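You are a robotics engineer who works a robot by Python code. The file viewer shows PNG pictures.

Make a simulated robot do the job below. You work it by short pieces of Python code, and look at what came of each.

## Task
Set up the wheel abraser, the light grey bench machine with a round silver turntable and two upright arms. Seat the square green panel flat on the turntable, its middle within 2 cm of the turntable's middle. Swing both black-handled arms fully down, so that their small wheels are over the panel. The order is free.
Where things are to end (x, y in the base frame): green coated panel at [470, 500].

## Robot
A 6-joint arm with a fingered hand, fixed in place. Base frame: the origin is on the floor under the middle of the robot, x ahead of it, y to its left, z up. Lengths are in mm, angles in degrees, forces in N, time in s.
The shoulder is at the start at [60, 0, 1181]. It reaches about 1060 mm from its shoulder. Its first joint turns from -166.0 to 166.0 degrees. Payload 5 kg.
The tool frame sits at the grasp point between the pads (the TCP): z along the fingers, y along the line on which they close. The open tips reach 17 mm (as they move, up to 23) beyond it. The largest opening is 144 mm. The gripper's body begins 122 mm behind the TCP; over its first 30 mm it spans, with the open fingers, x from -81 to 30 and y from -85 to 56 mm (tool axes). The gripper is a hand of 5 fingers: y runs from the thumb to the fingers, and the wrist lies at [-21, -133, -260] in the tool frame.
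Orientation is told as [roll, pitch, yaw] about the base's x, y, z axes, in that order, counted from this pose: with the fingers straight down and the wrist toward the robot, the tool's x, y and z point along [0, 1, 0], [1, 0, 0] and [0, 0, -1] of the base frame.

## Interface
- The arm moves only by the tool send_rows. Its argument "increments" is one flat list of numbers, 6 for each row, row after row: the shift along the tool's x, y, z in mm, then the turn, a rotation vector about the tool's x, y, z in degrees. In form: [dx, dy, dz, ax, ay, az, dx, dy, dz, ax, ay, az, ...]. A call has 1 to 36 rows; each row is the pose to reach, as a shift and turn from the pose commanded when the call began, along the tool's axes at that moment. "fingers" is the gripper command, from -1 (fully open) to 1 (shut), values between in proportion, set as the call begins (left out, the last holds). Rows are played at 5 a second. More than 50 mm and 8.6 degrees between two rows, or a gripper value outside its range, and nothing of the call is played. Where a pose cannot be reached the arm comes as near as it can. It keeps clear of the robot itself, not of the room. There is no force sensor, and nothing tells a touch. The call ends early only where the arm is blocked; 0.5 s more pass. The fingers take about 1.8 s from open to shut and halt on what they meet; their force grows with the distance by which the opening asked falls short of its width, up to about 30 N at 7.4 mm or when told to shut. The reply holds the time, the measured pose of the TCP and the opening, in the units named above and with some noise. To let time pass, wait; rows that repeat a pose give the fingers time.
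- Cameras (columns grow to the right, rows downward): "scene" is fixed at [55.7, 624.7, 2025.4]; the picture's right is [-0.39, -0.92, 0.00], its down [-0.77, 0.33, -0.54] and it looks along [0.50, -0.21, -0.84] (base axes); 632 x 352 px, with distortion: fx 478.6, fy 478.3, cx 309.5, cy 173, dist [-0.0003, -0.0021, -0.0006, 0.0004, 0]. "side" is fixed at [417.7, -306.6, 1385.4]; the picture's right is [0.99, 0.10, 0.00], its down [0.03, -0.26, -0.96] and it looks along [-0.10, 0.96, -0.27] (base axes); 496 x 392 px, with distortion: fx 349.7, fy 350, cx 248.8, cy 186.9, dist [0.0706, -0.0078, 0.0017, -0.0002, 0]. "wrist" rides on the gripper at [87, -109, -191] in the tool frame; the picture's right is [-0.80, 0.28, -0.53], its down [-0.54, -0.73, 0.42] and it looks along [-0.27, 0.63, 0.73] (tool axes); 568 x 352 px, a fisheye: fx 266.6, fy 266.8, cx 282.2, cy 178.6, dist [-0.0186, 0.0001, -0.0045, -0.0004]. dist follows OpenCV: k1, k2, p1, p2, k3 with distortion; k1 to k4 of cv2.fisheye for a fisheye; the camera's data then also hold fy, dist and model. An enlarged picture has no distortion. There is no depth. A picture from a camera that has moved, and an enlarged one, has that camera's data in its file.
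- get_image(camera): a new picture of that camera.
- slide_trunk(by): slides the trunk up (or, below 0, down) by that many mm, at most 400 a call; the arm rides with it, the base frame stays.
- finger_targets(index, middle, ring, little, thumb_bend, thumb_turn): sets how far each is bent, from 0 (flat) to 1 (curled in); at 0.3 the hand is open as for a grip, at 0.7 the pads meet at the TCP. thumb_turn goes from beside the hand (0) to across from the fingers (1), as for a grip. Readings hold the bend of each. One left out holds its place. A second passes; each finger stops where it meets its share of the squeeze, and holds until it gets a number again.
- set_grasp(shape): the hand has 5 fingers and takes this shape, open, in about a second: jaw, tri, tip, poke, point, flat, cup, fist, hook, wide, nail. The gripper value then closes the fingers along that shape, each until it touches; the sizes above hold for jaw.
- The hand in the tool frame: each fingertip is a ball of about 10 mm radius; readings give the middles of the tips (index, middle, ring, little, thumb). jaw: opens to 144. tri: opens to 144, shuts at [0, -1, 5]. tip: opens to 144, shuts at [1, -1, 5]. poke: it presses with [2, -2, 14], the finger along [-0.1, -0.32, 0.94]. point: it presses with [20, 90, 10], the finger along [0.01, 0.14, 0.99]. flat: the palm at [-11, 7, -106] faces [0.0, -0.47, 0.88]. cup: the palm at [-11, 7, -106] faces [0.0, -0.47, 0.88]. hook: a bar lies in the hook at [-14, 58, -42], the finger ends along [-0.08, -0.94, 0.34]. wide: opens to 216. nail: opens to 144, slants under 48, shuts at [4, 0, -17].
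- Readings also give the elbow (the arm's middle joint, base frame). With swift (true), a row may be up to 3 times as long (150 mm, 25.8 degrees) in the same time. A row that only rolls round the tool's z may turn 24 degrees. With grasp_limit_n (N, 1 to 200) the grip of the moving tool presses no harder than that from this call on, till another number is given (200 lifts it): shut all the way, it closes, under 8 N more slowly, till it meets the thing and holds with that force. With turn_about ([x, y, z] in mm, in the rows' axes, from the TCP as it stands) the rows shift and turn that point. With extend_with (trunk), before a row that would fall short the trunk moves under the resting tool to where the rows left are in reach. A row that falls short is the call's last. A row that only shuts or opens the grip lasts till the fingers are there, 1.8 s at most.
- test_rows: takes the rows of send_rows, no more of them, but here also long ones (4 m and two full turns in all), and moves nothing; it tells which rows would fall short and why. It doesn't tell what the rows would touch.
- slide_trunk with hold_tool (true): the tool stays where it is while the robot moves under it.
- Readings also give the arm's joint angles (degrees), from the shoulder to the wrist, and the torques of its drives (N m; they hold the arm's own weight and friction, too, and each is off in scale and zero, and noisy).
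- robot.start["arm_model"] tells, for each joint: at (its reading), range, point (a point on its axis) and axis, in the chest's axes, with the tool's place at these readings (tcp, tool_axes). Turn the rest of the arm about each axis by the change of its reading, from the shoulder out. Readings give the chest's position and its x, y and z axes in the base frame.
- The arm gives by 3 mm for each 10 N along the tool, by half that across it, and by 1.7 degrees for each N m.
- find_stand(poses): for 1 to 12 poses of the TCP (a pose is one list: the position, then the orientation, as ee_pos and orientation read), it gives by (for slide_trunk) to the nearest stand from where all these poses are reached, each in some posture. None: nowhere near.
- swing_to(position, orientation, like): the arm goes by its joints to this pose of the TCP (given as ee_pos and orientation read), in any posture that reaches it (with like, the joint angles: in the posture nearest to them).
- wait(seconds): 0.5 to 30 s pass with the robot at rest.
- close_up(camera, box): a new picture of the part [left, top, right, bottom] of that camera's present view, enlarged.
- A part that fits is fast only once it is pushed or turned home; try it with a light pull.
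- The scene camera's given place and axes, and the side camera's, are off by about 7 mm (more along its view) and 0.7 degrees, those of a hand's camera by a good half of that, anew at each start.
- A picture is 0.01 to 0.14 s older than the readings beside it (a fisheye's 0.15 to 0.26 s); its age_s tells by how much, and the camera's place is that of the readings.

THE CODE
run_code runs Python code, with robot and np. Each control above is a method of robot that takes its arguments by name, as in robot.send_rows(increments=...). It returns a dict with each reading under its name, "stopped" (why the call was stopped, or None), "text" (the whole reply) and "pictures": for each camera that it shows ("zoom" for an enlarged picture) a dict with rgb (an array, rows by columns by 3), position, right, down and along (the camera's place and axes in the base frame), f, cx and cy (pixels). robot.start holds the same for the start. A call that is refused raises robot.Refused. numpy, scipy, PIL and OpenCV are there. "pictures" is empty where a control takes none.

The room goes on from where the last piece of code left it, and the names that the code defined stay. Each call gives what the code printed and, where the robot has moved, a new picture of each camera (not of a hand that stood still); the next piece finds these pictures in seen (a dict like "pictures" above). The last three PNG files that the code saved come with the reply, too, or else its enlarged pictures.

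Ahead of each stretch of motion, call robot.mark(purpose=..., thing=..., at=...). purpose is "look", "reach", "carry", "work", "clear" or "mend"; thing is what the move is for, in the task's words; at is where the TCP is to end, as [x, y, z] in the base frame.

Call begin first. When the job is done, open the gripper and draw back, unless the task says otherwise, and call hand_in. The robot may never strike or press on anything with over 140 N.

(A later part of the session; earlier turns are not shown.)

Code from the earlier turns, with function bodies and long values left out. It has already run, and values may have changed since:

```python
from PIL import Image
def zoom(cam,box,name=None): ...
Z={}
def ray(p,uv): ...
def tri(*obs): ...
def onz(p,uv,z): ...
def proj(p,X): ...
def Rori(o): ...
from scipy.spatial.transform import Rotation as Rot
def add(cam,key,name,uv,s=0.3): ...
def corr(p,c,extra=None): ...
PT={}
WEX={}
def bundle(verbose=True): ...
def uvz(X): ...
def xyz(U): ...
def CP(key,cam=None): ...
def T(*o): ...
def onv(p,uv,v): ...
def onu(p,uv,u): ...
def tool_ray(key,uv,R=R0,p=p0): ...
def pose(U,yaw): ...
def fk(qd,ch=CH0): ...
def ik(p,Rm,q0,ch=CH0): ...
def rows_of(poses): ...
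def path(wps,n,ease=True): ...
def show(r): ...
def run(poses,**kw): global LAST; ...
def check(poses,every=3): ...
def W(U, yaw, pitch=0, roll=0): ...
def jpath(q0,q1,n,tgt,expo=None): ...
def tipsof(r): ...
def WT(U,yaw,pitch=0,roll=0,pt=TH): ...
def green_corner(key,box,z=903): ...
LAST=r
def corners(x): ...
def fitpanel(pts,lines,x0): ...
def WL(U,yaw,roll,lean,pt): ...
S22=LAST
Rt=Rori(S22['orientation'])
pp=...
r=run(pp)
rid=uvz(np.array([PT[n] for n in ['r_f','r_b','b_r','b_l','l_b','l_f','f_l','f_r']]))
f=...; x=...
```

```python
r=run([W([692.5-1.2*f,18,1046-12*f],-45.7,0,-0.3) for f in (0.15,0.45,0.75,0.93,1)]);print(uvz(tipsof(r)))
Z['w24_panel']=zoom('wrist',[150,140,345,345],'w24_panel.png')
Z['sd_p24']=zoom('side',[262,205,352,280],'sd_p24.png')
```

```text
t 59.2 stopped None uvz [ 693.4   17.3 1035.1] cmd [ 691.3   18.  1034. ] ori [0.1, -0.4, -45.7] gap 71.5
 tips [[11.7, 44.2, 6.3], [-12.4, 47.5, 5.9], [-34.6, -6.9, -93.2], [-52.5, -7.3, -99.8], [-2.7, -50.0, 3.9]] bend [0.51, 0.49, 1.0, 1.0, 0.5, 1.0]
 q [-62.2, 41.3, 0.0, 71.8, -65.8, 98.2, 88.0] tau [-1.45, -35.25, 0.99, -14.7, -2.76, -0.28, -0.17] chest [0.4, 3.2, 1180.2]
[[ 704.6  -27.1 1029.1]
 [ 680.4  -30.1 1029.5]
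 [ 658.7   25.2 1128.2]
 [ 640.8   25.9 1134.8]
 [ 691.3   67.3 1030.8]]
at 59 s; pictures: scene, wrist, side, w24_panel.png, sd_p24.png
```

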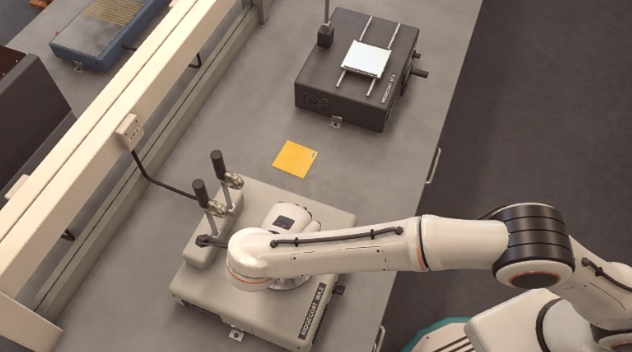

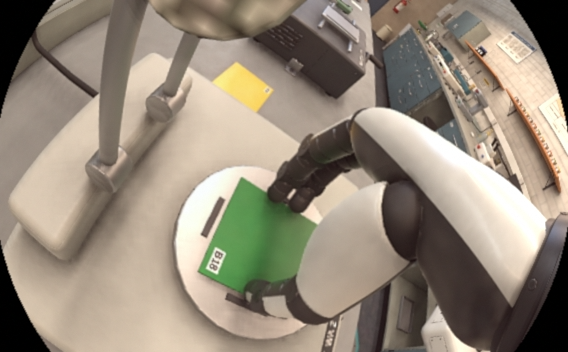

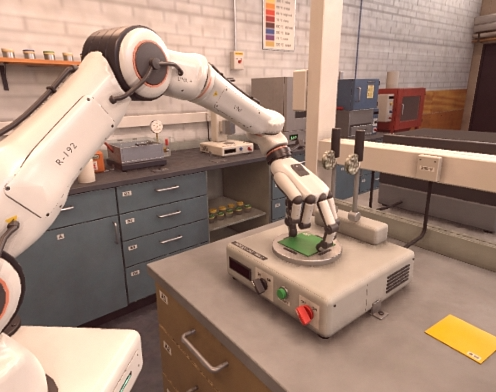

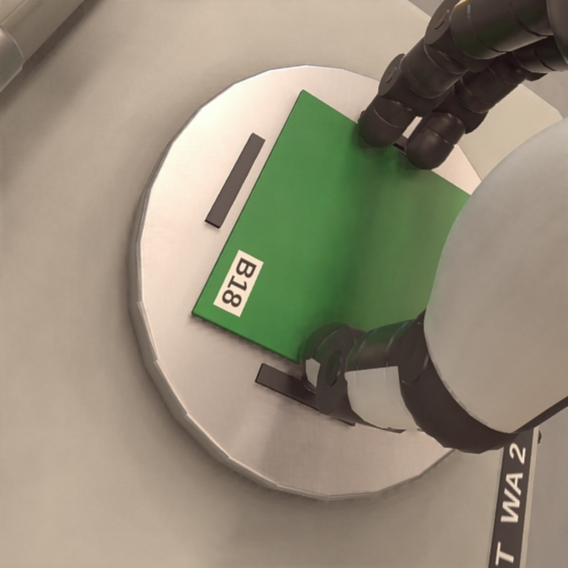

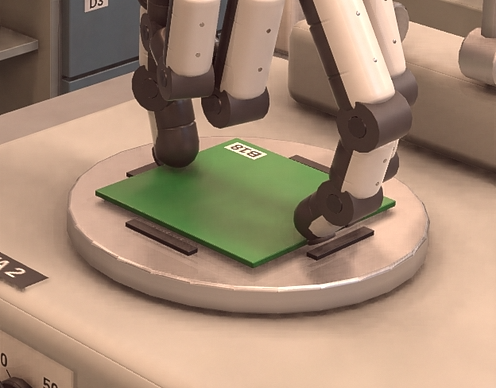

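```python
x,f=fitpanel([('sd_p24','A',(253,263)),('sd_p24','B',(96,192)),('sd_p24','C',(396,201)),('sd_p24','D',(237,138)),('w24_panel','C',(303,90)),('w24_panel','D',(192,312))],[],np.array([691,20,1020,0,0,0.]));print(x)
def TT_(*o):
    X,e=tri(*[(CP(k),uv) for k,uv in o]);return uvz(X),e
print('hingeL',TT_(('sc_arms2',(303,318)),('sd_hinge',(151,151)),('w0_arms',(73,462))))
print('hingeR',TT_(('sc_arms2',(356,228)),('sd_hinge',(272,188)),('w0_arms',(177,469))))
print(uvz(PT['hL']),uvz(PT['hR']))
HU,HZ=831.7,1065.3;VL,VR=55.0,-15.1
def armpt(v,a,r,off=0):
    a=np.radians(a);return np.array([HU-r*np.sin(a)-off*np.cos(a),v,HZ+r*np.cos(a)-off*np.sin(a)])
def hand_spheres(gap):
    h=gap/2+10;k=(h-23)/60
    S=[([12,h,6],10,'i'),([-12,h,6],10,'m'),([0,-h,4],11,'t'),([12,40+45*k,-10-7*k],12,'iD'),([-12,40+45*k,-10-7*k],12,'mD'),([12,62+24*k,-45-16*k],13,'iP'),([-12,62+24*k,-45-16*k],13,'mP'),
       ([0,-40-32*k,-23-5*k],14,'tI'),([0,-42-15*k,-70],17,'tM'),([5,-40,-105],28,'thenar'),([-36,20,-55],14,'r'),([-62,15,-62],14,'l'),([-70,20,-95],16,'lM'),([-20,5,-125],45,'palm'),([-25,-40,-165],45,'base'),([87,-109,-191],28,'cam'),([40,-115,-215],20,'strut'),([-21,-133,-260],65,'wrist')]
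    return S
def clear(poses,gap,aL,aR,skip=()):
    best={}
    for i,(p,Rm) in enumerate(poses):
        al=aL[i] if np.ndim(aL) else aL;ar=aR[i] if np.ndim(aR) else aR;gp=gap[i] if np.ndim(gap) else gap
        for c,rad,nm in hand_spheres(gp):
            U=uvz(p+Rm@np.array(c,float));ds={}
            for an,v,a in (('L',VL,al),('R',VR,ar)):
                ax=armpt(v,a,1)-armpt(v,a,0);e=U-armpt(v,a,0);t=e@ax;rho=np.linalg.norm(e-t*ax)
                cyl=lambda t0,t1,R_: np.hypot(max(rho-R_,0),max(t0-t,t-t1,0)) if (rho>R_ or t<t0 or t>t1) else rho-R_
                w=U-armpt(v,a,142,25)
                ds[an]=min(cyl(146,221,13),cyl(0,146,7),np.hypot(max(np.hypot(w[0],w[2])-25,0),max(abs(w[1])-7,0)))-rad
            ds['body']=np.linalg.norm(np.maximum(np.maximum([560,-140,900]-U,U-[880,200,998]),0))-rad
            ds['tt']=np.hypot(max(np.hypot(U[0]-691,U[1]-20)-82,0),max(U[2]-1019,0))-rad
            for k,d in ds.items():
                if d<best.get((k,nm),(25,))[0] and (k,nm) not in skip: best[(k,nm)]=(round(float(d),1),i)
    print(sorted(best.items(),key=lambda t:t[1]))
GP=np.array([0,0,5.0])
def WG(U,pitch,roll,yaw=-45):
    Rm=W([0,0,0],yaw,pitch,0)[1]@Rot.from_euler('x',roll,degrees=True).as_matrix()
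    return (xyz(U)-Rm@GP,Rm)
gR=WG(armpt(VR,0.3,200),40,10)
ap=gR[1][:,2]
pre=(gR[0]-40*ap+xyz([0,-4,0]),gR[1])
print(uvz(gR[0]),uvz(pre[0]))
pp=path([W([688,16,1075],-45.5,3,0),WG([700,0,1200],22,4),WG([745,-12,1290],36,9),pre],18)
clear(pp,np.linspace(100,46,18),0,0);clear(path([gR],1)+[(gR[0]-d*ap,gR[1]) for d in (0,10,20,30)],46,0,0)
sw=[WG(armpt(VR,a,200),40+12*a/90,10-10*a/90) for a in np.linspace(0,90,16)]
clear(sw,26,0,np.linspace(0,90,16))
check(pp+[gR]+sw[1:],4)
```

```text
[ 691.    20.8 1020.2   -0.2   -0.2   -0.2]
hingeL (array([ 831.6,   54.7, 1065.8]), [0.6, 0.8, 0.7])
hingeR (array([ 830.6,  -15.2, 1066.2]), [0.6, 0.5, 1.0])
[ 830.5   55.  1286.4] [ 830.3  -15.1 1286.4]
[ 827.5  -16.  1269.1] [ 802.2  -26.9 1299.2]
[(('tt', 'm'), (5.7, 0)), (('tt', 'i'), (5.9, 0)), (('tt', 't'), (6.2, 0)), (('R', 't'), (17.3, 17)), (('tt', 'mD'), (24.1, 0)), (('R', 'i'), (24.2, 17)), (('tt', 'iD'), (24.3, 0))]
[(('R', 't'), (8.7, 2)), (('R', 'm'), (9.9, 1)), (('R', 'i'), (11.6, 0)), (('L', 'tI'), (12.9, 1)), (('L', 't'), (14.2, 1)), (('R', 'tI'), (20.2, 0)), (('R', 'iD'), (24.7, 1))]
[(('R', 't'), (-1.3, 2)), (('R', 'm'), (0.3, 0)), (('R', 'i'), (1.6, 15)), (('R', 'tI'), (12.4, 6)), (('R', 'mD'), (15.0, 15)), (('L', 'tI'), (15.4, 0)), (('R', 'iD'), (17.2, 0)), (('L', 't'), (23.7, 0))]
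0 [ 690.5   17.8 1040.5] q [-62.4  41.    0.   71.6 -65.9  98.6  87.8] e 0.0 elbow [ 293.5   35.1 1421.7] wrist [ 669.1  152.7 1300. ]
4 [ 688.5   13.7 1101.9] q [-62.5  33.    0.   76.  -66.3  96.7  89.9] e 0.0 elbow [ 258.8   24.8 1455.9] wrist [ 640.8  145.3 1359.5]
8 [ 697.5    0.3 1200. ] q [-61.5  19.    0.   84.9 -64.7  84.8 100. ] e 0.0 elbow [ 189.4    0.2 1502.4] wrist [ 580.2  116.1 1442.4]
12 [ 738.3  -11.8 1292.6] q [-58.4  13.2   0.   83.6 -61.2  73.  105.2] e 0.0 elbow [ 159.3  -15.5 1516. ] wrist [ 560.1   80.  1506.5]
16 [ 794.5  -25.2 1299.2] q [-55.6  19.2   0.   76.4 -59.4  67.2 106.6] e 0.0 elbow [ 194.6  -14.7 1501.6] wrist [ 599.6   61.2 1500.4]
20 [ 786.8  -15.9 1264.6] q [-57.5  18.    0.   83.9 -64.1  62.6 117.2] e 0.0 elbow [ 187.1  -11.4 1504.7] wrist [ 586.8   76.8 1457.9]
24 [ 710.6  -15.6 1230.6] q [-61.1   7.3   0.  104.7 -74.7  59.3 135.7] e 0.0 elbow [ 123.9  -19.8 1526.5] wrist [ 503.4   89.8 1409.2]
28 [ 654.8  -15.4 1168.6] q [-65.1   3.9   0.  120.4 -87.7  59.  156.7] e 0.0 elbow [ 102.9  -21.4 1530.8] wrist [ 441.8  102.7 1331.8]
32 [ 628.9  -15.2 1089.3] q [ -68.3   10.4    0.   128.7 -101.5   61.7  178.9] e 0.0 elbow [ 137.9   -2.5 1521.3] wrist [ 411.6  115.2 1236.8]
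33 [ 627.8  -15.1 1068.4] q [ -68.8   13.6    0.   129.3 -104.7   62.8  184. ] e 0.0 elbow [ 154.5    5.8 1515.2] wrist [ 409.7  118.3 1211.8]
max step 40.88480667501591 4.301329852356593
would fall short: row 33, 34 (row 33: joint 6 at its end (1 is at the shoulder); short by 22.0 mm and 1.0 degrees; another posture of the arm reaches the last pose; with extend_with the robot looks for a place from which the rows are in reach)
fingertips at the last pose, as now bent (base frame): [[496.0, 410.0, 1073.0], [488.0, 396.0, 1054.0], [384.0, 370.0, 1097.0], [372.0, 359.0, 1088.0], [422.0, 469.0, 1063.0]]
at 59 s; pictures: scene, wrist, side
```

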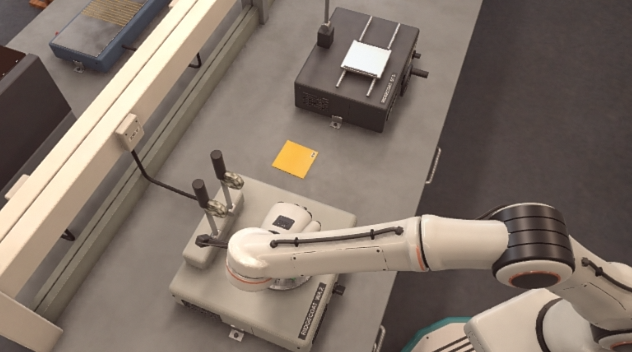

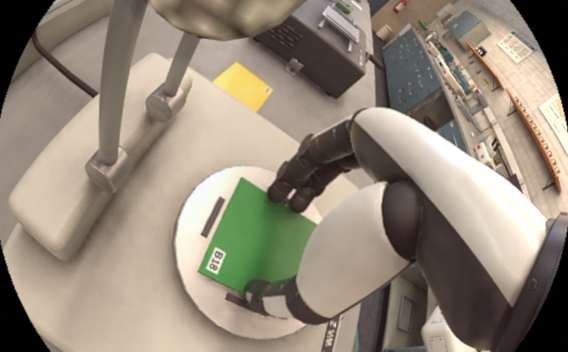

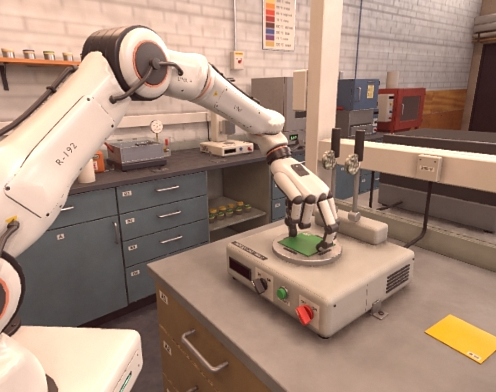

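```python
for v in (VR,VL):
  for pit in (30,35,40):
    for ro in (-8,0,10):
        qq,e=ik(*WG(armpt(v,91,200),pit,ro),[-68,13,0,129,-100,62,165]);q2,e2=ik(*WG(armpt(v,0,200),pit,ro),[-55,19,0,76,-60,67,106])
        print(v,pit,ro,qq,q2,round(e2,1))
```

```text
-15.1 30 -8 [-68.6  19.5   0.  111.6 -82.5  75.9 141.3] [-61.8  42.8   0.   45.5 -82.6 100.3  91. ] 0.0
-15.1 30 0 [-65.1  14.7   0.  115.3 -76.5  64.5 140.8] [-59.1  38.1   0.   50.7 -71.7  91.9  91.8] 0.0
-15.1 30 10 [-59.7   9.9   0.  118.9 -67.   50.2 137. ] [-55.1  33.8   0.   55.1 -57.8  82.8  89.6] 0.0
-15.1 35 -8 [-69.4  18.7   0.  114.9 -86.4  74.1 150. ] [-62.2  38.3   0.   54.7 -82.3  93.2 101.9] 0.0
-15.1 35 0 [-65.9  13.7   0.  119.1 -81.9  62.1 150.7] [-59.5  33.6   0.   59.7 -71.8  83.9 102.3] 0.0
-15.1 35 10 [-60.4   8.6   0.  123.  -74.8  46.8 148.9] [-55.4  29.3   0.   64.1 -57.9  73.5  99.2] 0.0
-15.1 40 -8 [-70.2  18.4   0.  118.  -90.9  73.1 158.9] [-62.6  35.    0.   62.  -83.4  87.5 112. ] 0.0
-15.1 40 0 [-66.7  13.2   0.  122.5 -88.2  60.8 160.9] [-59.9  30.2   0.   67.1 -73.5  77.2 112.3] 0.0
-15.1 40 10 [-61.    7.9   0.  126.8 -84.3  44.8 161.9] [-55.8  25.8   0.   71.6 -59.8  65.4 108.8] 0.0
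55.0 30 -8 [-75.6  23.8   0.  105.2 -80.9  83.  139.7] [-67.3  51.1   0.   31.5 -88.2 111.2  84.5] 0.0
55.0 30 0 [-72.7  18.5   0.  109.9 -75.2  71.6 140.8] [-64.8  43.9   0.   41.1 -76.  100.7  89.5] 0.0
55.0 30 10 [-68.   13.    0.  114.7 -67.   57.2 139.3] [-61.2  37.8   0.   48.9 -61.8  89.6  90.8] 0.0
55.0 35 -8 [-76.6  23.    0.  108.5 -84.3  81.2 148. ] [-67.8  44.6   0.   44.3 -86.2 102.4  97.9] 0.0
55.0 35 0 [-73.8  17.6   0.  113.5 -79.8  69.3 149.9] [-65.4  38.5   0.   52.  -75.3  91.9 101.1] 0.0
55.0 35 10 [-69.   11.9   0.  118.8 -73.6  54.1 150.1] [-61.7  32.8   0.   58.8 -61.7  80.1 101. ] 0.0
55.0 40 -8 [-77.6  22.7   0.  111.5 -88.1  80.1 156.3] [-68.3  40.5   0.   53.2 -86.4  96.  108.8] 0.0
55.0 40 0 [-74.8  17.2   0.  116.9 -85.2  68.  159.3] [-65.9  34.6   0.   60.3 -76.4  85.  111.5] 0.0
55.0 40 10 [-70.   11.3   0.  122.5 -81.6  52.4 161.5] [-62.2  29.    0.   66.8 -63.4  72.1 110.9] 0.0
at 59 s; pictures: none, as the robot has not moved
```

```python
g=W([691.3,17.7,1031.3],-45.7,0,-0.3)
r=run([g,g]);print(uvz(tipsof(r)))
robot.mark(purpose='clear',thing='green panel',at=[float(x) for x in xyz([689,16,1085])])
pp=[g,W([691.3,17.7,1032.5],-45.7,0,-0.3),W([691.3,17.7,1036],-45.7,0,-0.3),W([691,17.5,1044],-45.7,0,-0.3),W([690.5,17,1058],-45.6,1,0),W([689.5,16.5,1074],-45.5,2.5,0),W([689,16,1085],-45.5,4,0.3)]
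r=run(pp,fingers=-0.33);print(uvz(tipsof(r)))
Z['w25_panel']=zoom('wrist',[150,150,335,335],'w25_panel.png')
Z['sd_p25']=zoom('side',[262,205,352,280],'sd_p25.png')
```

```text
t 59.9 stopped None uvz [ 690.8   15.5 1032.7] cmd [ 691.3   17.7 1031.3] ori [0.1, -0.3, -45.7] gap 71.5
 tips [[11.7, 44.2, 6.3], [-12.4, 47.5, 5.9], [-34.6, -6.9, -93.2], [-52.5, -7.3, -99.8], [-2.7, -50.0, 3.9]] bend [0.51, 0.49, 1.0, 1.0, 0.5, 1.0]
 q [-62.1, 41.4, 0.0, 72.0, -65.7, 97.8, 88.2] tau [0.04, -32.79, 1.32, -11.79, -1.92, -0.02, -0.35] chest [0.2, 3.1, 1180.3]
[[ 701.9  -28.9 1026.7]
 [ 677.8  -31.9 1027. ]
 [ 656.1   23.3 1125.8]
 [ 638.2   24.  1132.4]
 [ 688.7   65.5 1028.5]]
t 62.6 stopped None uvz [ 688.6   15.  1085.7] cmd [ 689.   16. 1085.] ori [4.0, 0.5, -45.6] gap 96.1
 tips [[13.7, 58.0, 3.8], [-11.7, 58.3, 5.4], [-35.4, -10.2, -77.6], [-51.7, -10.8, -88.3], [0.5, -58.6, 4.7]] bend [0.43, 0.43, 0.95, 0.96, 0.43, 0.99]
 q [-62.2, 35.2, 0.0, 74.6, -65.9, 97.7, 88.7] tau [-1.09, -31.18, 1.32, -14.76, -2.47, -0.42, -0.23] chest [0.3, 2.9, 1180.2]
[[ 701.9  -43.1 1082.4]
 [ 676.7  -43.1 1079. ]
 [ 648.    25.  1160.7]
 [ 631.    25.7 1170.3]
 [ 690.    73.6 1081.6]]
at 63 s; pictures: scene, wrist, side, w25_panel.png, sd_p25.png
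```

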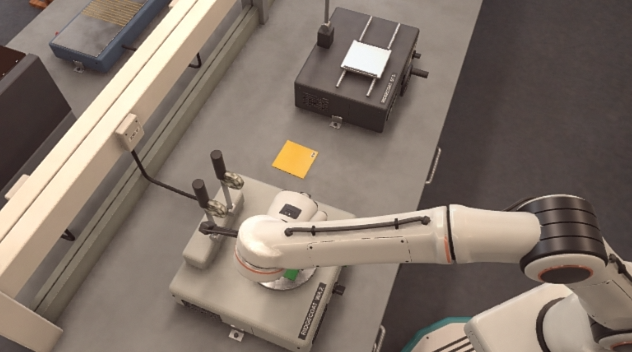

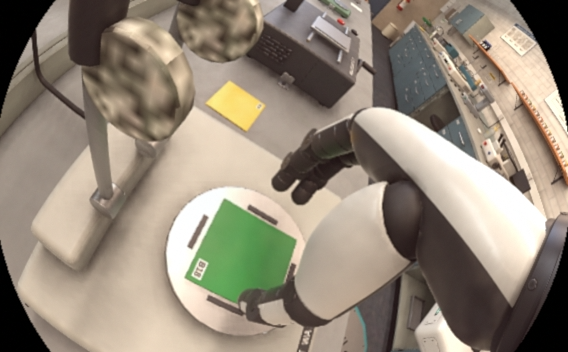

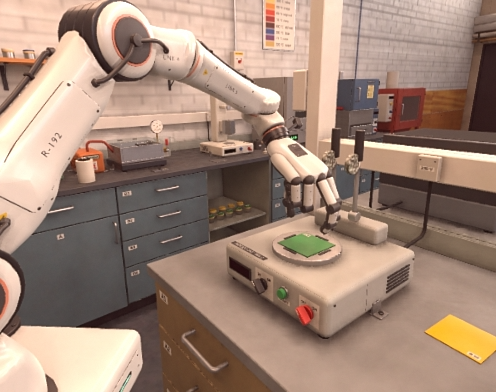

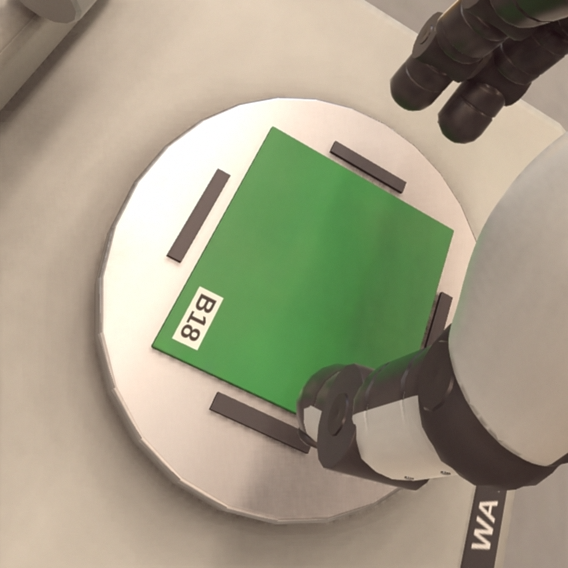

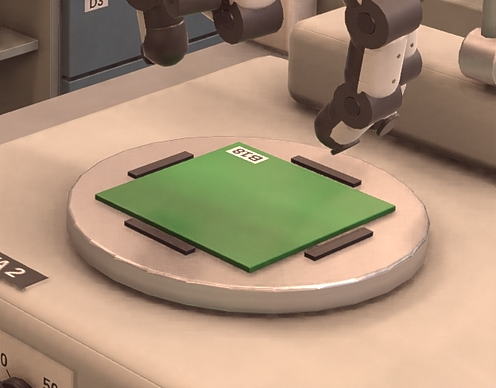

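```python
x,f=fitpanel([('sd_p25','A',(250,267)),('sd_p25','B',(95,194)),('sd_p25','C',(395,206)),('sd_p25','D',(237,141)),('w25_panel','C',(272,127)),('w25_panel','D',(151,346)),('w25_panel','A',(454,231))],[],np.array([691,20,1020,0,0,0.]));print(x,f)
gR=WG(armpt(VR,0.3,200),39,8);ap=gR[1][:,2]
pre=(gR[0]-38*ap+xyz([0,0,0]),gR[1])
pp=path([WG([700,2,1200],22,4),WG([745,-12,1288],35,7.5),pre],14)
clear(pp,np.linspace(96,46,14),0,0)
print(robot.test_rows(increments=rows_of(pp))['text'])
robot.mark(purpose='reach',thing='right black-handled arm',at=[float(x) for x in gR[0]])
r=run(pp,fingers=0.36);print(uvz(tipsof(r)))
Z['w26_h']=zoom('wrist',[170,130,350,330],'w26_h.png')
Z['sd_h26']=zoom('side',[300,85,400,185],'sd_h26.png')
Z['sc_h26']=zoom('scene',[170,125,290,225],'sc_h26.png')
```

```text
[ 689.9   20.8 1018.7   -0.9    0.     0. ] [-0.7  0.1 -0.6 -0.4  0.3 -0.5  1.4  0.6 -0.2  0.2  0.7  0.5 -0.8 -0.6]
[(('R', 't'), (18.1, 13)), (('R', 'i'), (19.0, 13))]
every row is in reach
fingertips at the last pose, as now bent (base frame): [[638.0, 525.0, 1295.0], [625.0, 512.0, 1279.0], [531.0, 497.0, 1337.0], [518.0, 483.0, 1334.0], [541.0, 592.0, 1301.0]]
t 65.9 stopped None uvz [ 803.8  -22.3 1296.8] cmd [ 803.9  -21.1 1298.4] ori [39.0, 6.3, -39.9] gap 46.0
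 tips [[13.8, 32.8, 4.8], [-11.3, 33.6, 4.2], [-35.4, -9.6, -79.2], [-51.7, -12.1, -87.1], [-0.3, -33.7, 4.6]] bend [0.57, 0.57, 0.95, 0.96, 0.57, 1.0]
 q [-56.3, 21.9, 0.0, 72.6, -61.6, 71.0, 105.2] tau [0.02, -29.48, 1.0, -16.54, -2.61, -1.76, -0.44] chest [0.4, 2.7, 1180.3]
[[ 820.5  -54.1 1298.1]
 [ 800.6  -55.  1282.8]
 [ 726.3  -24.  1336.9]
 [ 708.5  -22.7 1333.1]
 [ 803.5   11.7 1296.8]]
at 66 s; pictures: scene, wrist, side, w26_h.png, sd_h26.png, sc_h26.png
```

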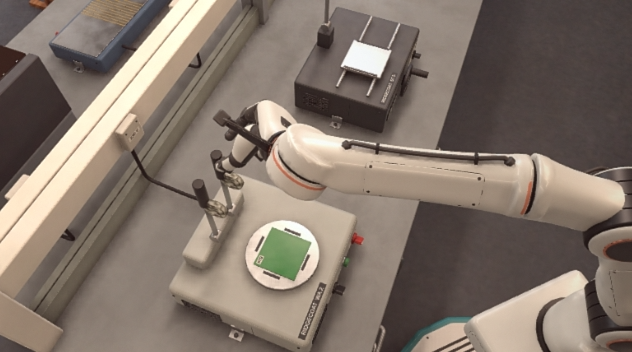

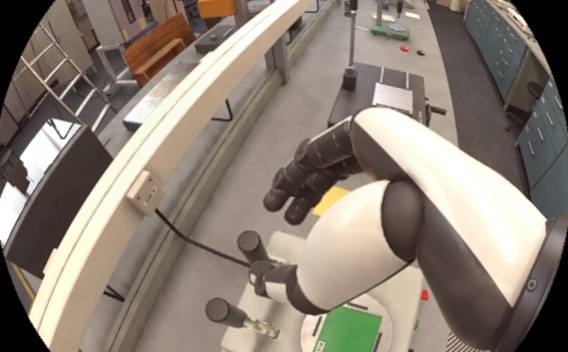

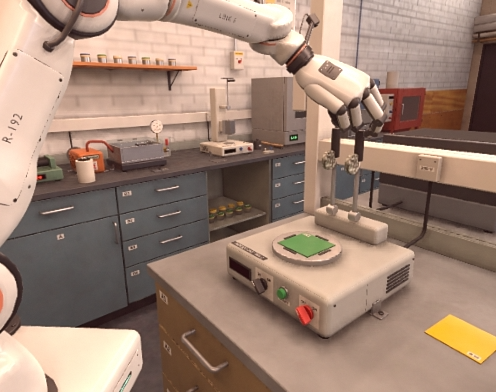

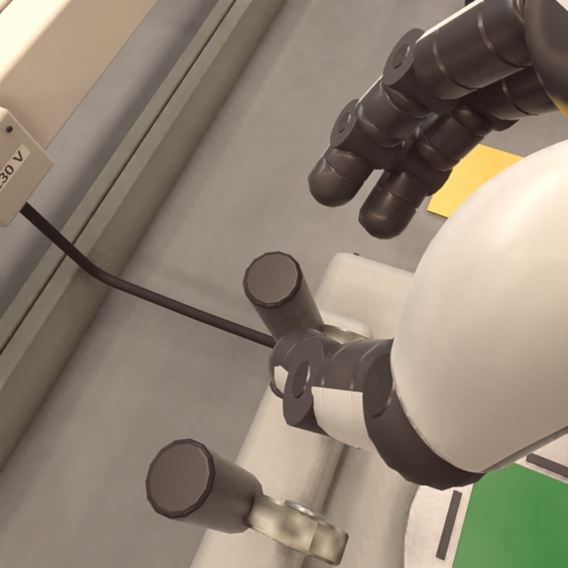

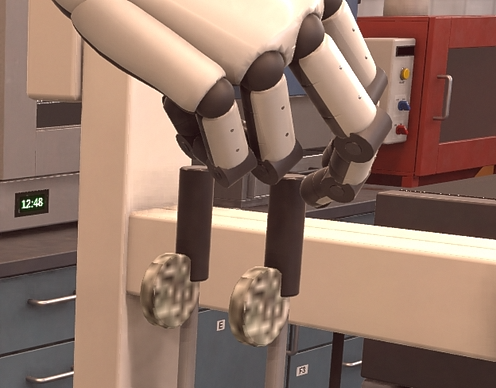

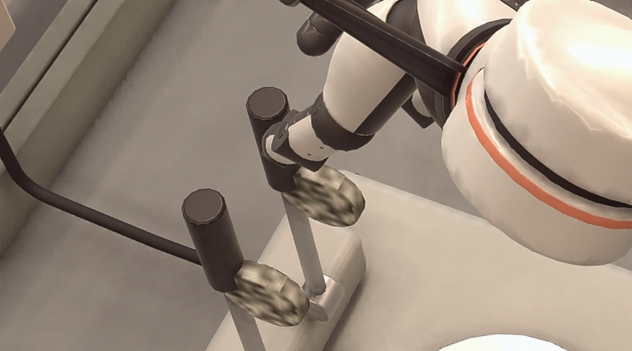

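```python
print(uvz(onz(CP('w26_h'),(273,279),1286.4)),uvz(onz(CP('w26_h'),(180,479),1286.4)))
gR=WG(armpt(VR,0.3,200)+[-0.8,1,1],39,8)
pp=path([(gR[0]-18*ap+xyz([0,1.5,0]),gR[1]),gR],5)
r=run(pp);print(uvz(tipsof(r)))
r=run([gR]*3,fingers=0.9,grasp_limit_n=10);print(uvz(tipsof(r)))
Z['w27_h']=zoom('wrist',[210,150,340,320],'w27_h.png')
Z['sd_h27']=zoom('side',[310,100,400,185],'sd_h27.png')
Z['sc_h27']=zoom('scene',[180,130,270,210],'sc_h27.png')
```

```text
[ 830.2  -13.6 1286.4] [ 830.4   56.9 1286.4]
t 67.3 stopped None uvz [ 826.8  -14.6 1269.8] cmd [ 826.7  -14.8 1270.1] ori [39.2, 6.2, -39.9] gap 46.0
 tips [[13.8, 32.8, 4.8], [-11.3, 33.6, 4.2], [-35.4, -9.6, -79.2], [-51.7, -12.1, -87.1], [-0.3, -33.7, 4.6]] bend [0.57, 0.57, 0.95, 0.96, 0.57, 1.0]
 q [-56.6, 26.3, 0.0, 70.2, -62.0, 69.3, 107.7] tau [-0.64, -30.54, 1.15, -16.87, -2.51, -1.69, -0.3] chest [0.5, 2.9, 1180.3]
[[ 843.4  -46.4 1271.2]
 [ 823.6  -47.3 1255.8]
 [ 749.2  -16.2 1309.6]
 [ 731.3  -14.9 1305.7]
 [ 826.5   19.4 1269.7]]
t 69.0 stopped None uvz [ 827.1  -14.4 1269.4] cmd [ 826.7  -14.8 1270.1] ori [39.1, 6.2, -39.9] gap 21.1
 tips [[12.1, 18.3, 4.3], [-11.9, 19.6, 4.4], [-34.7, -9.3, -90.1], [-51.7, -9.0, -98.2], [0.0, -19.9, 3.1]] bend [0.66, 0.66, 1.0, 1.0, 0.64, 1.0]
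 q [-56.6, 26.3, 0.0, 70.1, -62.0, 69.3, 107.6] tau [1.16, -32.71, 0.81, -18.47, -3.19, -1.56, -0.22] chest [0.3, 3.2, 1180.2]
[[ 840.8  -31.9 1271.7]
 [ 822.3  -33.2 1256.4]
 [ 743.3  -17.8 1318.2]
 [ 725.1  -19.2 1313.7]
 [ 827.3    5.8 1269.2]]
at 69 s; pictures: scene, wrist, side, w27_h.png, sd_h27.png, sc_h27.png
```

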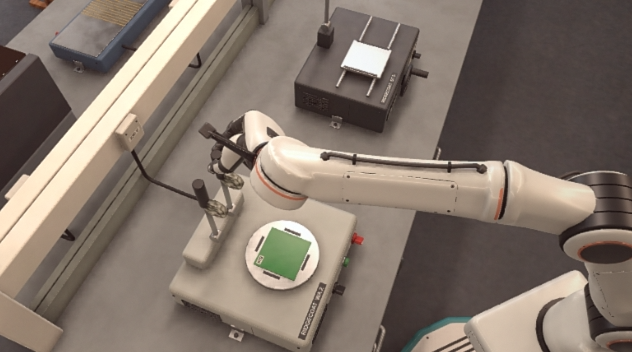

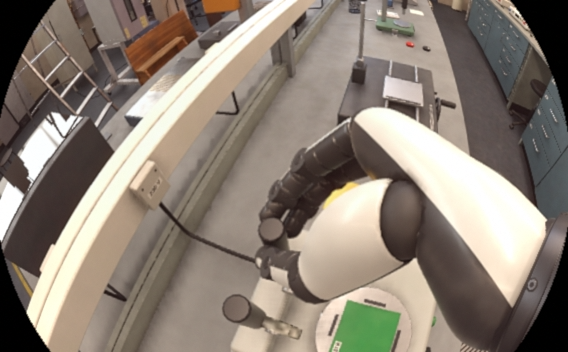

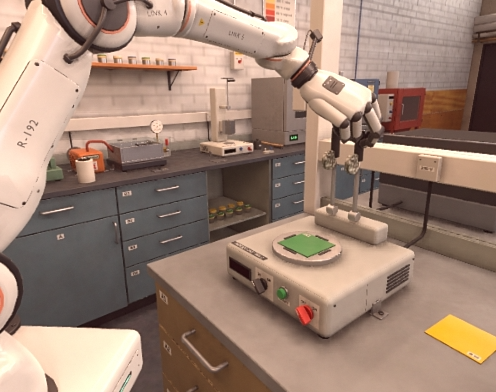

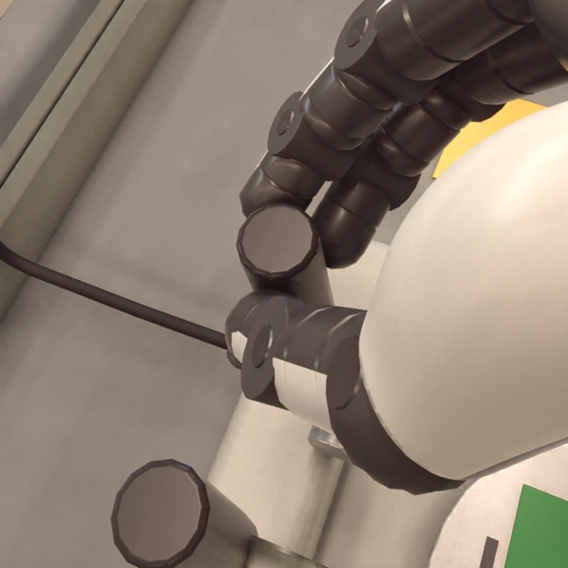

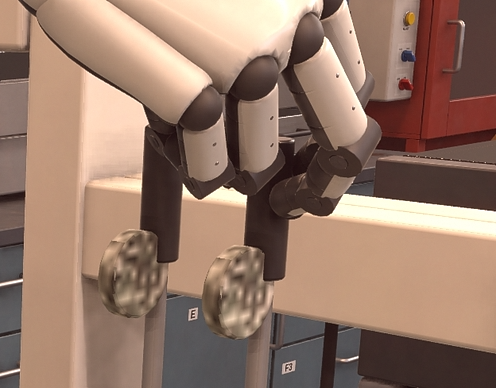

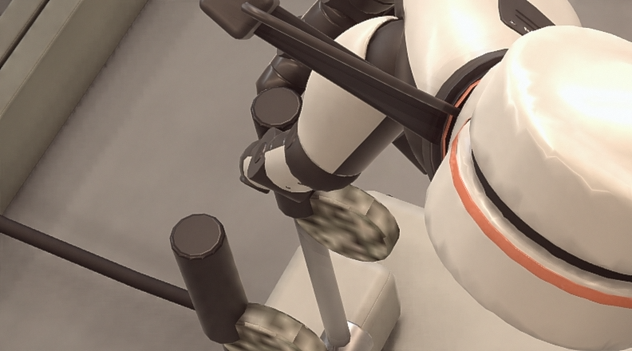

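```python
HU,HZ=831.0,1065.8
def arc(v,a0,a1,n,r,pit,ro,ease=(1,1)):
    t=np.arange(1,n+1)/n;t=0.3*t+0.7*(0.5-0.5*np.cos(np.pi*t))
    out=[]
    for ti in t:
        a=a0+(a1-a0)*ti
        out.append(WG(armpt(v,a,r),pit(a) if callable(pit) else pit,ro(a) if callable(ro) else ro))
    return out
def polar(r_):
    U=uvz(np.array(r_['ee_pos'])+Rori(r_['orientation'])@GP);return np.degrees(np.arctan2(HU-U[0],U[2]-HZ)).round(1),np.hypot(HU-U[0],U[2]-HZ).round(1),U[1].round(1)
robot.mark(purpose='work',thing='right black-handled arm',at=[float(x) for x in WG(armpt(-14,90,200),39,8)[0]])
r=run(arc(-14,0.3,50,11,200.3,39,8));print(polar(r))
Z['w28_h']=zoom('wrist',[190,140,350,330],'w28_h.png')
Z['sd_h28']=zoom('side',[270,125,390,245],'sd_h28.png')
```

```text
t 71.7 stopped None uvz [ 672.   -14.4 1197.8] cmd [ 674.4  -14.7 1198.4] ori [39.3, 6.0, -39.8] gap 19.8
 tips [[12.1, 18.3, 4.3], [-11.6, 16.1, 4.2], [-36.3, -7.1, -93.4], [-52.7, -8.2, -100.1], [-1.0, -18.6, 2.9]] bend [0.66, 0.68, 1.0, 1.0, 0.65, 1.0]
 q [-60.6, 4.0, 0.0, 110.0, -69.0, 58.3, 130.6] tau [1.62, -19.64, 0.91, -15.66, -2.75, -0.14, -0.34] chest [0.1, 2.1, 1180.9]
(np.float64(50.6), np.float64(201.8), np.float64(-13.7))
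at 72 s; pictures: scene, wrist, side, w28_h.png, sd_h28.png
```

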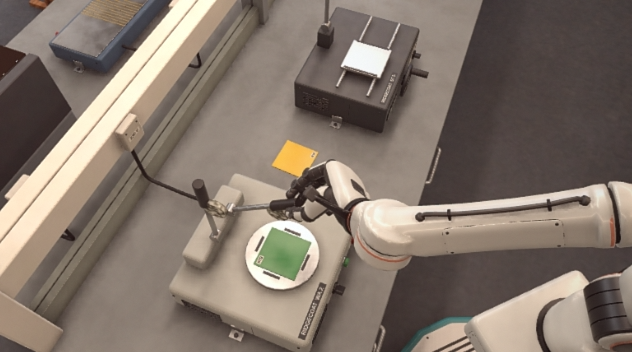

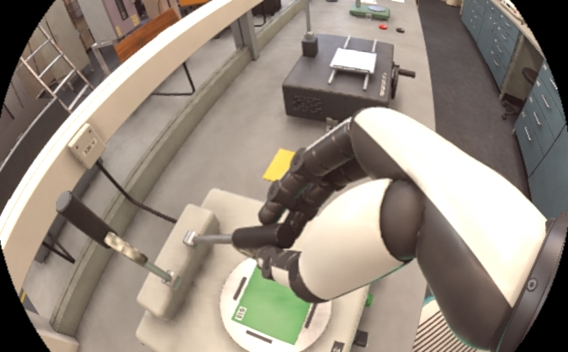

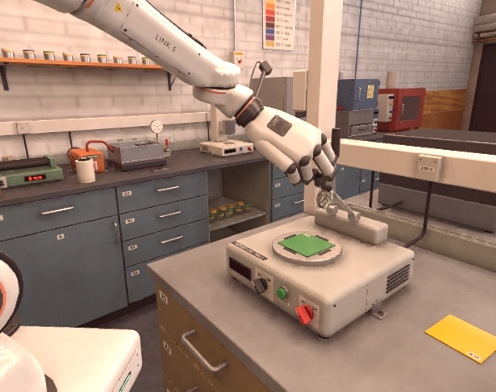

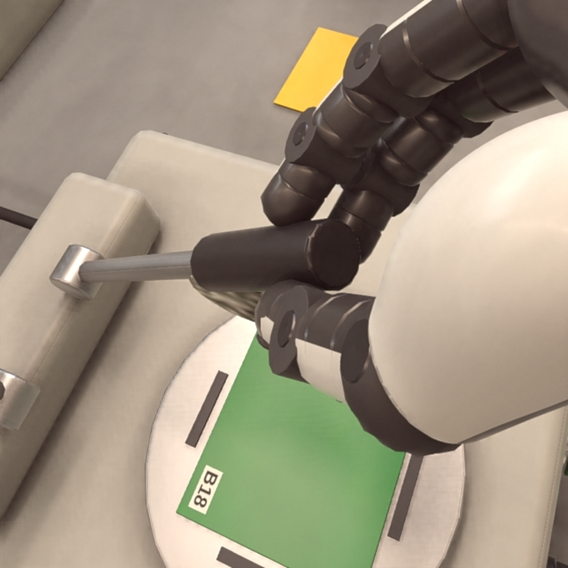

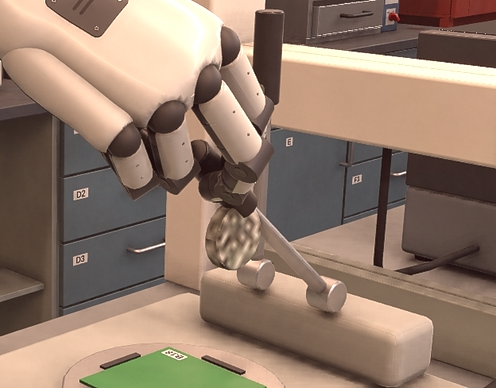

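```python
r=run(arc(-14,50,89,11,200.3,39,8));print(polar(r))
Z['w29_h']=zoom('wrist',[150,140,350,330],'w29_h.png')
Z['sd_h29']=zoom('side',[265,175,375,270],'sd_h29.png')
Z['sc_h29']=zoom('scene',[200,180,340,300],'sc_h29.png')
```

```text
t 74.2 stopped None uvz [ 626.5  -15.6 1072.3] cmd [ 627.6  -14.7 1073.1] ori [39.2, 6.2, -40.0] gap 20.2
 tips [[12.1, 18.3, 4.3], [-12.5, 18.4, 5.0], [-36.3, -7.1, -93.4], [-52.7, -8.2, -100.1], [1.3, -19.1, 3.7]] bend [0.66, 0.66, 1.0, 1.0, 0.65, 1.0]
 q [-62.3, 7.5, 0.0, 125.7, -82.3, 48.9, 157.8] tau [-1.08, -20.42, 1.41, -14.28, -2.36, -0.02, -0.4] chest [0.4, 1.7, 1180.8]
(np.float64(89.2), np.float64(201.4), np.float64(-14.9))
at 74 s; pictures: scene, wrist, side, w29_h.png, sd_h29.png, sc_h29.png
```

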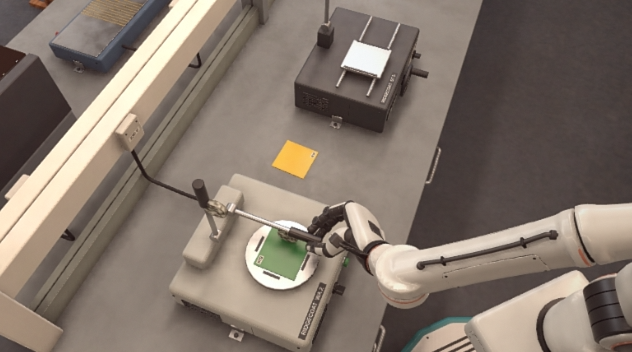

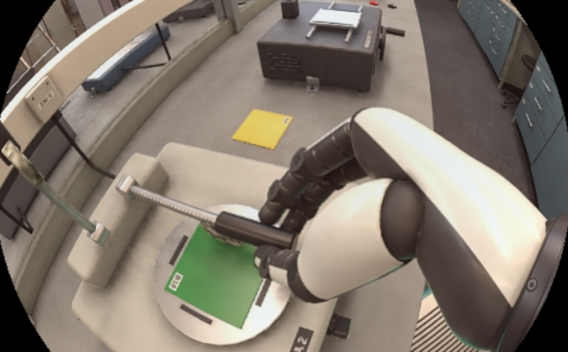

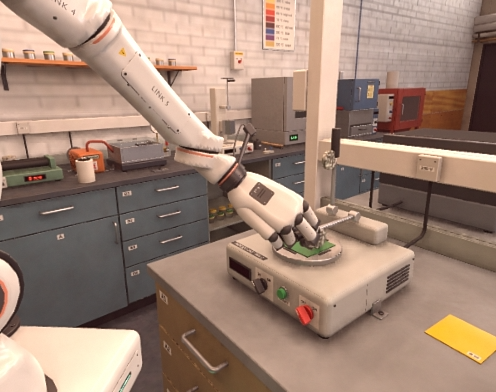

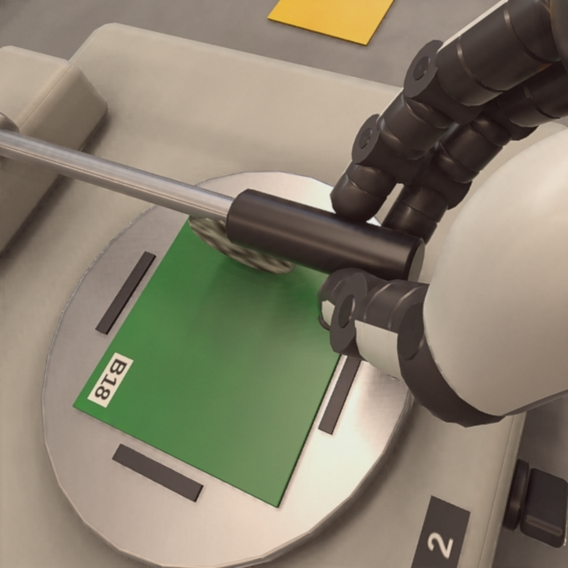

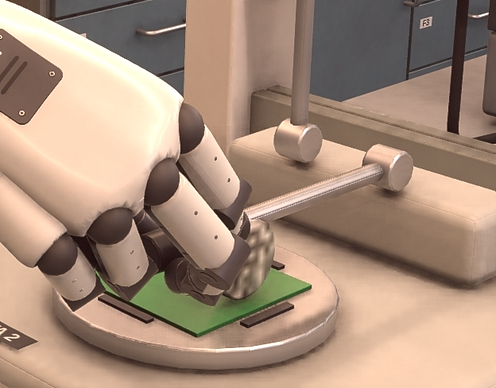

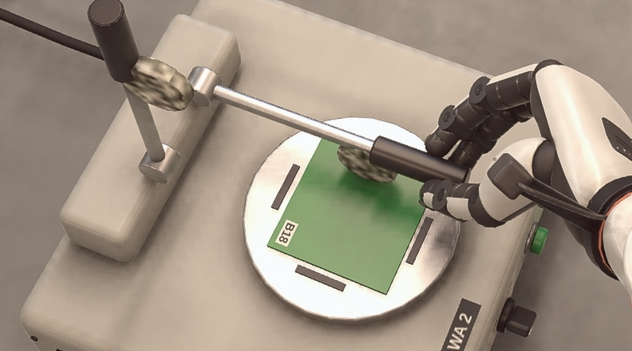

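```python
a_=onv(CP('sd_h29'),(252,213),VR);b_=onv(CP('sd_h29'),(388,168),VR);print(a_,b_,np.degrees(np.arctan2(b_[0]-a_[0],a_[2]-b_[2])))
print(TT_(('sc_h29',(378,151)),('w29_h',(238,215))))
Z['sd_w29']=zoom('side',[298,220,343,260],'sd_w29.png')
im=Image.fromarray(Z['sd_w29']['rgb']).resize((992,776),Image.BICUBIC)
from PIL import ImageDraw
d=ImageDraw.Draw(im)
for ang,col in ((89,'red'),):
    c=armpt(VR,ang,142,25)
    for dv in (-6.5,6.5):
        ring=[xyz(c+[25*np.cos(t),dv,25*np.sin(t)]) for t in np.linspace(0,2*np.pi,40)]
        for u_,v_ in proj(CP('sd_w29'),ring)*2+0.5: d.ellipse([u_-1.5,v_-1.5,u_+1.5,v_+1.5],fill=col)
im.save('ov.png')
```

```text
[ 699.   -15.1 1070.4] [ 831.6  -15.1 1066.1] 88.14264294908412
(array([ 680.3,  -11. , 1077.2]), [0.5, 0.5])
at 74 s; pictures: sd_w29.png, ov.png
```

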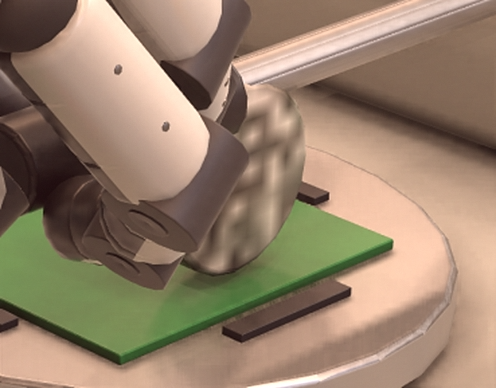

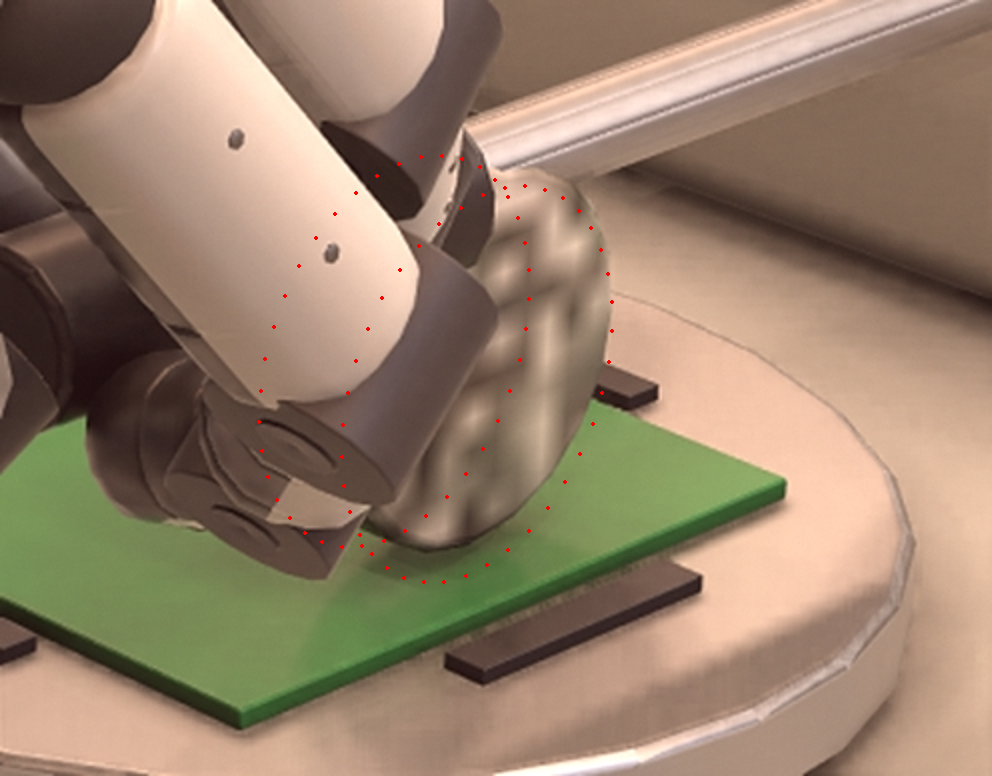

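```python
r=run([WG(armpt(-14,a,200.3),39,8) for a in (90,91.2,91.8)]);print(polar(r))
Z['sd_w30']=zoom('side',[298,220,343,260],'sd_w30.png')
Z['sd_h30']=zoom('side',[265,175,375,270],'sd_h30.png')
```

```text
t 75.3 stopped None uvz [ 627.3  -16.3 1067.6] cmd [ 627.7  -14.7 1063.4] ori [39.5, 6.3, -39.8] gap 18.4
 tips [[12.1, 19.5, 4.8], [-12.5, 17.4, 5.2], [-36.3, -7.1, -93.4], [-52.7, -8.2, -100.1], [1.5, -20.4, 3.9]] bend [0.66, 0.67, 1.0, 1.0, 0.65, 1.0]
 q [-62.1, 8.1, 0.0, 126.0, -83.3, 48.2, 159.4] tau [0.63, -14.73, 0.89, -10.77, -1.44, -0.07, -0.66] chest [-0.1, 0.8, 1182.1]
(np.float64(90.6), np.float64(200.6), np.float64(-15.6))
at 75 s; pictures: scene, wrist, side, sd_w30.png, sd_h30.png
```

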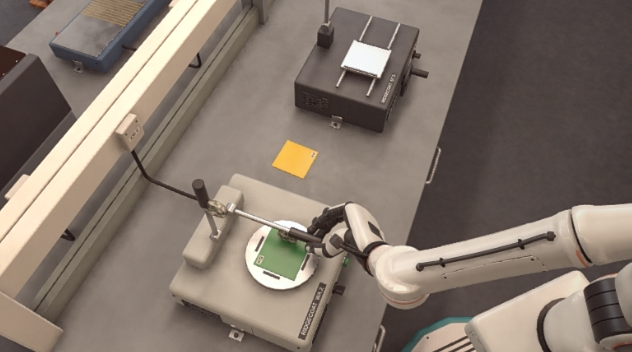

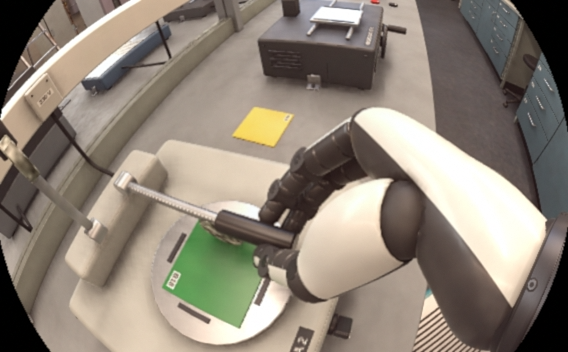

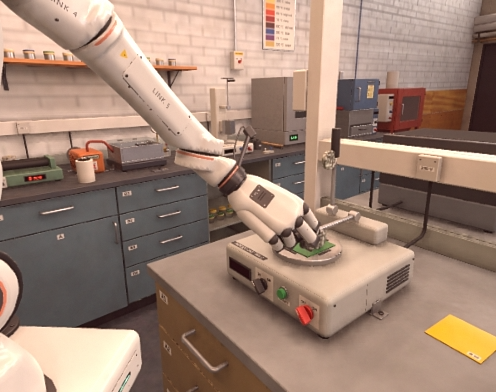

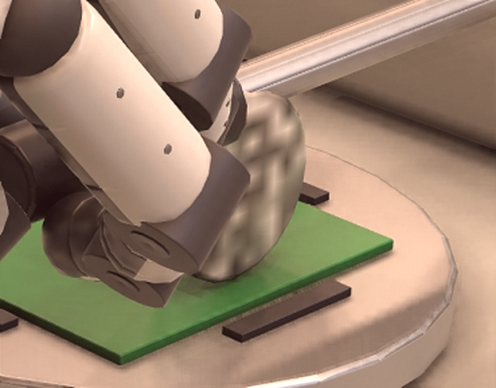

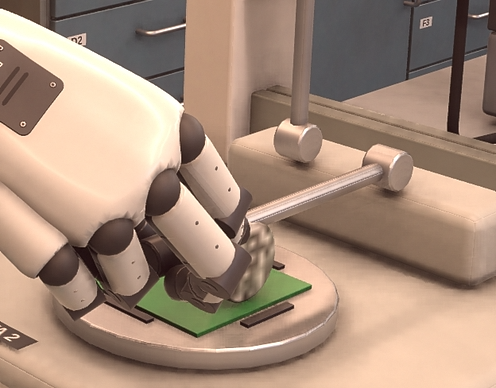

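```python
p29=xyz([626.5,-15.6,1072.3]);R29=Rori([39.2,6.2,-40.0])
for nm,a,b in [('iDIP',(450,116),(365,134)),('iPIP',(480,92),(421,69)),('tIP',(449,198),(345,312))]:
    U,e=TT_(('sc_h29',a),('w29_h',b));print(nm,R29.T@(xyz(U)-p29),e)
gL=WG(armpt(VL+1,0.3,200.3),39,2);apL=gL[1][:,2]
preL=(gL[0]-38*apL+xyz([0,0,0]),gL[1])
for ro_end in (0,-6,-10):
    print(ro_end)
    sw=[WG(armpt(VL+1,a,200.3),39,2+(ro_end-2)*a/91) for a in np.linspace(0,91,14)]
    clear(sw,20,np.linspace(0,89,14),89,skip=[('L','t'),('L','i'),('L','m')])
    clear(sw[-1:],40,89,89,skip=[('L','t'),('L','i'),('L','m')])
```

```text
iDIP [ 28.1  25.4 -23.8] [0.1, 0.1]
iPIP [ 29.7  36.1 -55.2] [0.1, 0.1]
tIP [ 18.6 -43.1 -40.1] [2.1, 2.1]
0
[(('R', 'mD'), (8.5, 13)), (('R', 'iD'), (10.4, 13)), (('R', 'mP'), (10.4, 13)), (('L', 'mD'), (11.9, 13)), (('L', 'iD'), (12.3, 1)), (('L', 'tI'), (13.0, 8)), (('R', 'iP'), (13.8, 13)), (('tt', 'm'), (25.0, 13))]
[(('R', 'mD'), (1.0, 0)), (('R', 'iD'), (3.9, 0)), (('R', 'mP'), (12.2, 0)), (('R', 'iP'), (15.1, 0)), (('R', 'i'), (18.1, 0)), (('L', 'mD'), (19.3, 0)), (('L', 'tI'), (20.2, 0)), (('R', 'm'), (20.9, 0)), (('L', 'iD'), (21.1, 0)), (('tt', 'm'), (25.0, 0))]
-6
[(('L', 'mD'), (10.0, 13)), (('R', 'mD'), (10.1, 13)), (('L', 'iD'), (12.1, 2)), (('R', 'iD'), (13.1, 13)), (('L', 'tI'), (13.9, 6)), (('R', 'mP'), (17.4, 13)), (('R', 'iP'), (20.3, 13))]
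[(('R', 'mD'), (2.8, 0)), (('R', 'iD'), (7.2, 0)), (('L', 'mD'), (17.4, 0)), (('R', 'i'), (18.2, 0)), (('R', 'mP'), (19.3, 0)), (('R', 'm'), (20.2, 0)), (('L', 'iD'), (20.4, 0)), (('R', 'iP'), (21.8, 0)), (('L', 'tI'), (21.8, 0))]
-10
[(('L', 'mD'), (8.7, 13)), (('R', 'mD'), (11.6, 13)), (('L', 'iD'), (11.9, 5)), (('L', 'tI'), (14.4, 5)), (('R', 'iD'), (15.1, 13)), (('R', 'mP'), (22.2, 13)), (('R', 'iP'), (24.8, 13))]
[(('R', 'mD'), (4.8, 0)), (('R', 'iD'), (9.7, 0)), (('L', 'mD'), (16.2, 0)), (('R', 'i'), (18.6, 0)), (('R', 'm'), (19.9, 0)), (('L', 'iD'), (19.9, 0)), (('L', 'tI'), (22.8, 0)), (('R', 'mP'), (24.1, 0))]
at 75 s; pictures: none, as the robot has not moved
```

```python
robot.mark(purpose='clear',thing='right black-handled arm',at=[float(x) for x in WG([626,-13,1112],39,7.5)[0]])
pp=[WG(armpt(-14,91,200.3),39,8),WG(armpt(-14,90.3,200.3),39,8),WG([630,-14,1070],39,8),WG([629,-14,1083],39,8),WG([628,-13.5,1098],39,7.8),WG([628,-12,1112],39,7.5)]
r=run(pp,fingers=0.36)
robot.mark(purpose='reach',thing='left black-handled arm',at=[float(x) for x in gL[0]])
pp=path([WG([655,8,1200],39,5.5),WG([735,44,1288],39,3),preL],13)
clear(pp,46,0,89)
tx=robot.test_rows(increments=rows_of(pp))['text'];print(tx)
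if tx.startswith('every'):
    r=run(pp);print(uvz(tipsof(r)))
Z['w31_h']=zoom('wrist',[170,130,400,350],'w31_h.png')
Z['sd_w31']=zoom('side',[265,195,375,280],'sd_w31.png')
```

```text
t 76.9 stopped None uvz [ 623.5  -15.4 1115. ] cmd [ 624.9  -12.7 1115.9] ori [39.1, 5.7, -40.3] gap 45.8
 tips [[12.1, 33.1, 4.8], [-12.6, 33.0, 4.9], [-36.1, -10.1, -78.8], [-50.8, -10.5, -87.8], [-0.5, -35.2, 4.2]] bend [0.57, 0.57, 0.95, 0.97, 0.57, 1.0]
 q [-62.7, 3.1, 0.0, 123.9, -77.3, 52.7, 148.6] tau [-0.99, -19.56, 1.33, -14.22, -2.23, -0.14, -0.31] chest [1.0, 2.4, 1180.2]
[(('L', 'i'), (17.5, 12)), (('L', 't'), (19.7, 12)), (('L', 'm'), (23.8, 12))]
every row is in reach
fingertips at the last pose, as now bent (base frame): [[563.0, 591.0, 1301.0], [550.0, 578.0, 1286.0], [471.0, 555.0, 1338.0], [458.0, 543.0, 1335.0], [507.0, 631.0, 1297.0]]
t 79.9 stopped None uvz [ 803.8   54.  1297.9] cmd [ 802.9   54.5 1299.5] ori [38.8, 1.8, -43.6] gap 45.8
 tips [[12.1, 33.1, 4.8], [-12.6, 33.0, 4.9], [-36.1, -10.1, -78.8], [-50.8, -10.5, -87.8], [-0.5, -35.2, 4.2]] bend [0.57, 0.57, 0.95, 0.96, 0.57, 1.0]
 q [-65.6, 28.6, 0.0, 64.0, -73.4, 85.3, 107.9] tau [-1.35, -32.27, 0.66, -15.81, -3.13, -1.55, -0.46] chest [1.0, 3.3, 1180.5]
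[[ 817.1   21.1 1300.7]
 [ 797.9   21.3 1285.2]
 [ 726.1   61.  1337. ]
 [ 709.    61.1 1334.8]
 [ 805.2   89.4 1295.4]]
at 80 s; pictures: scene, wrist, side, w31_h.png, sd_w31.png
```

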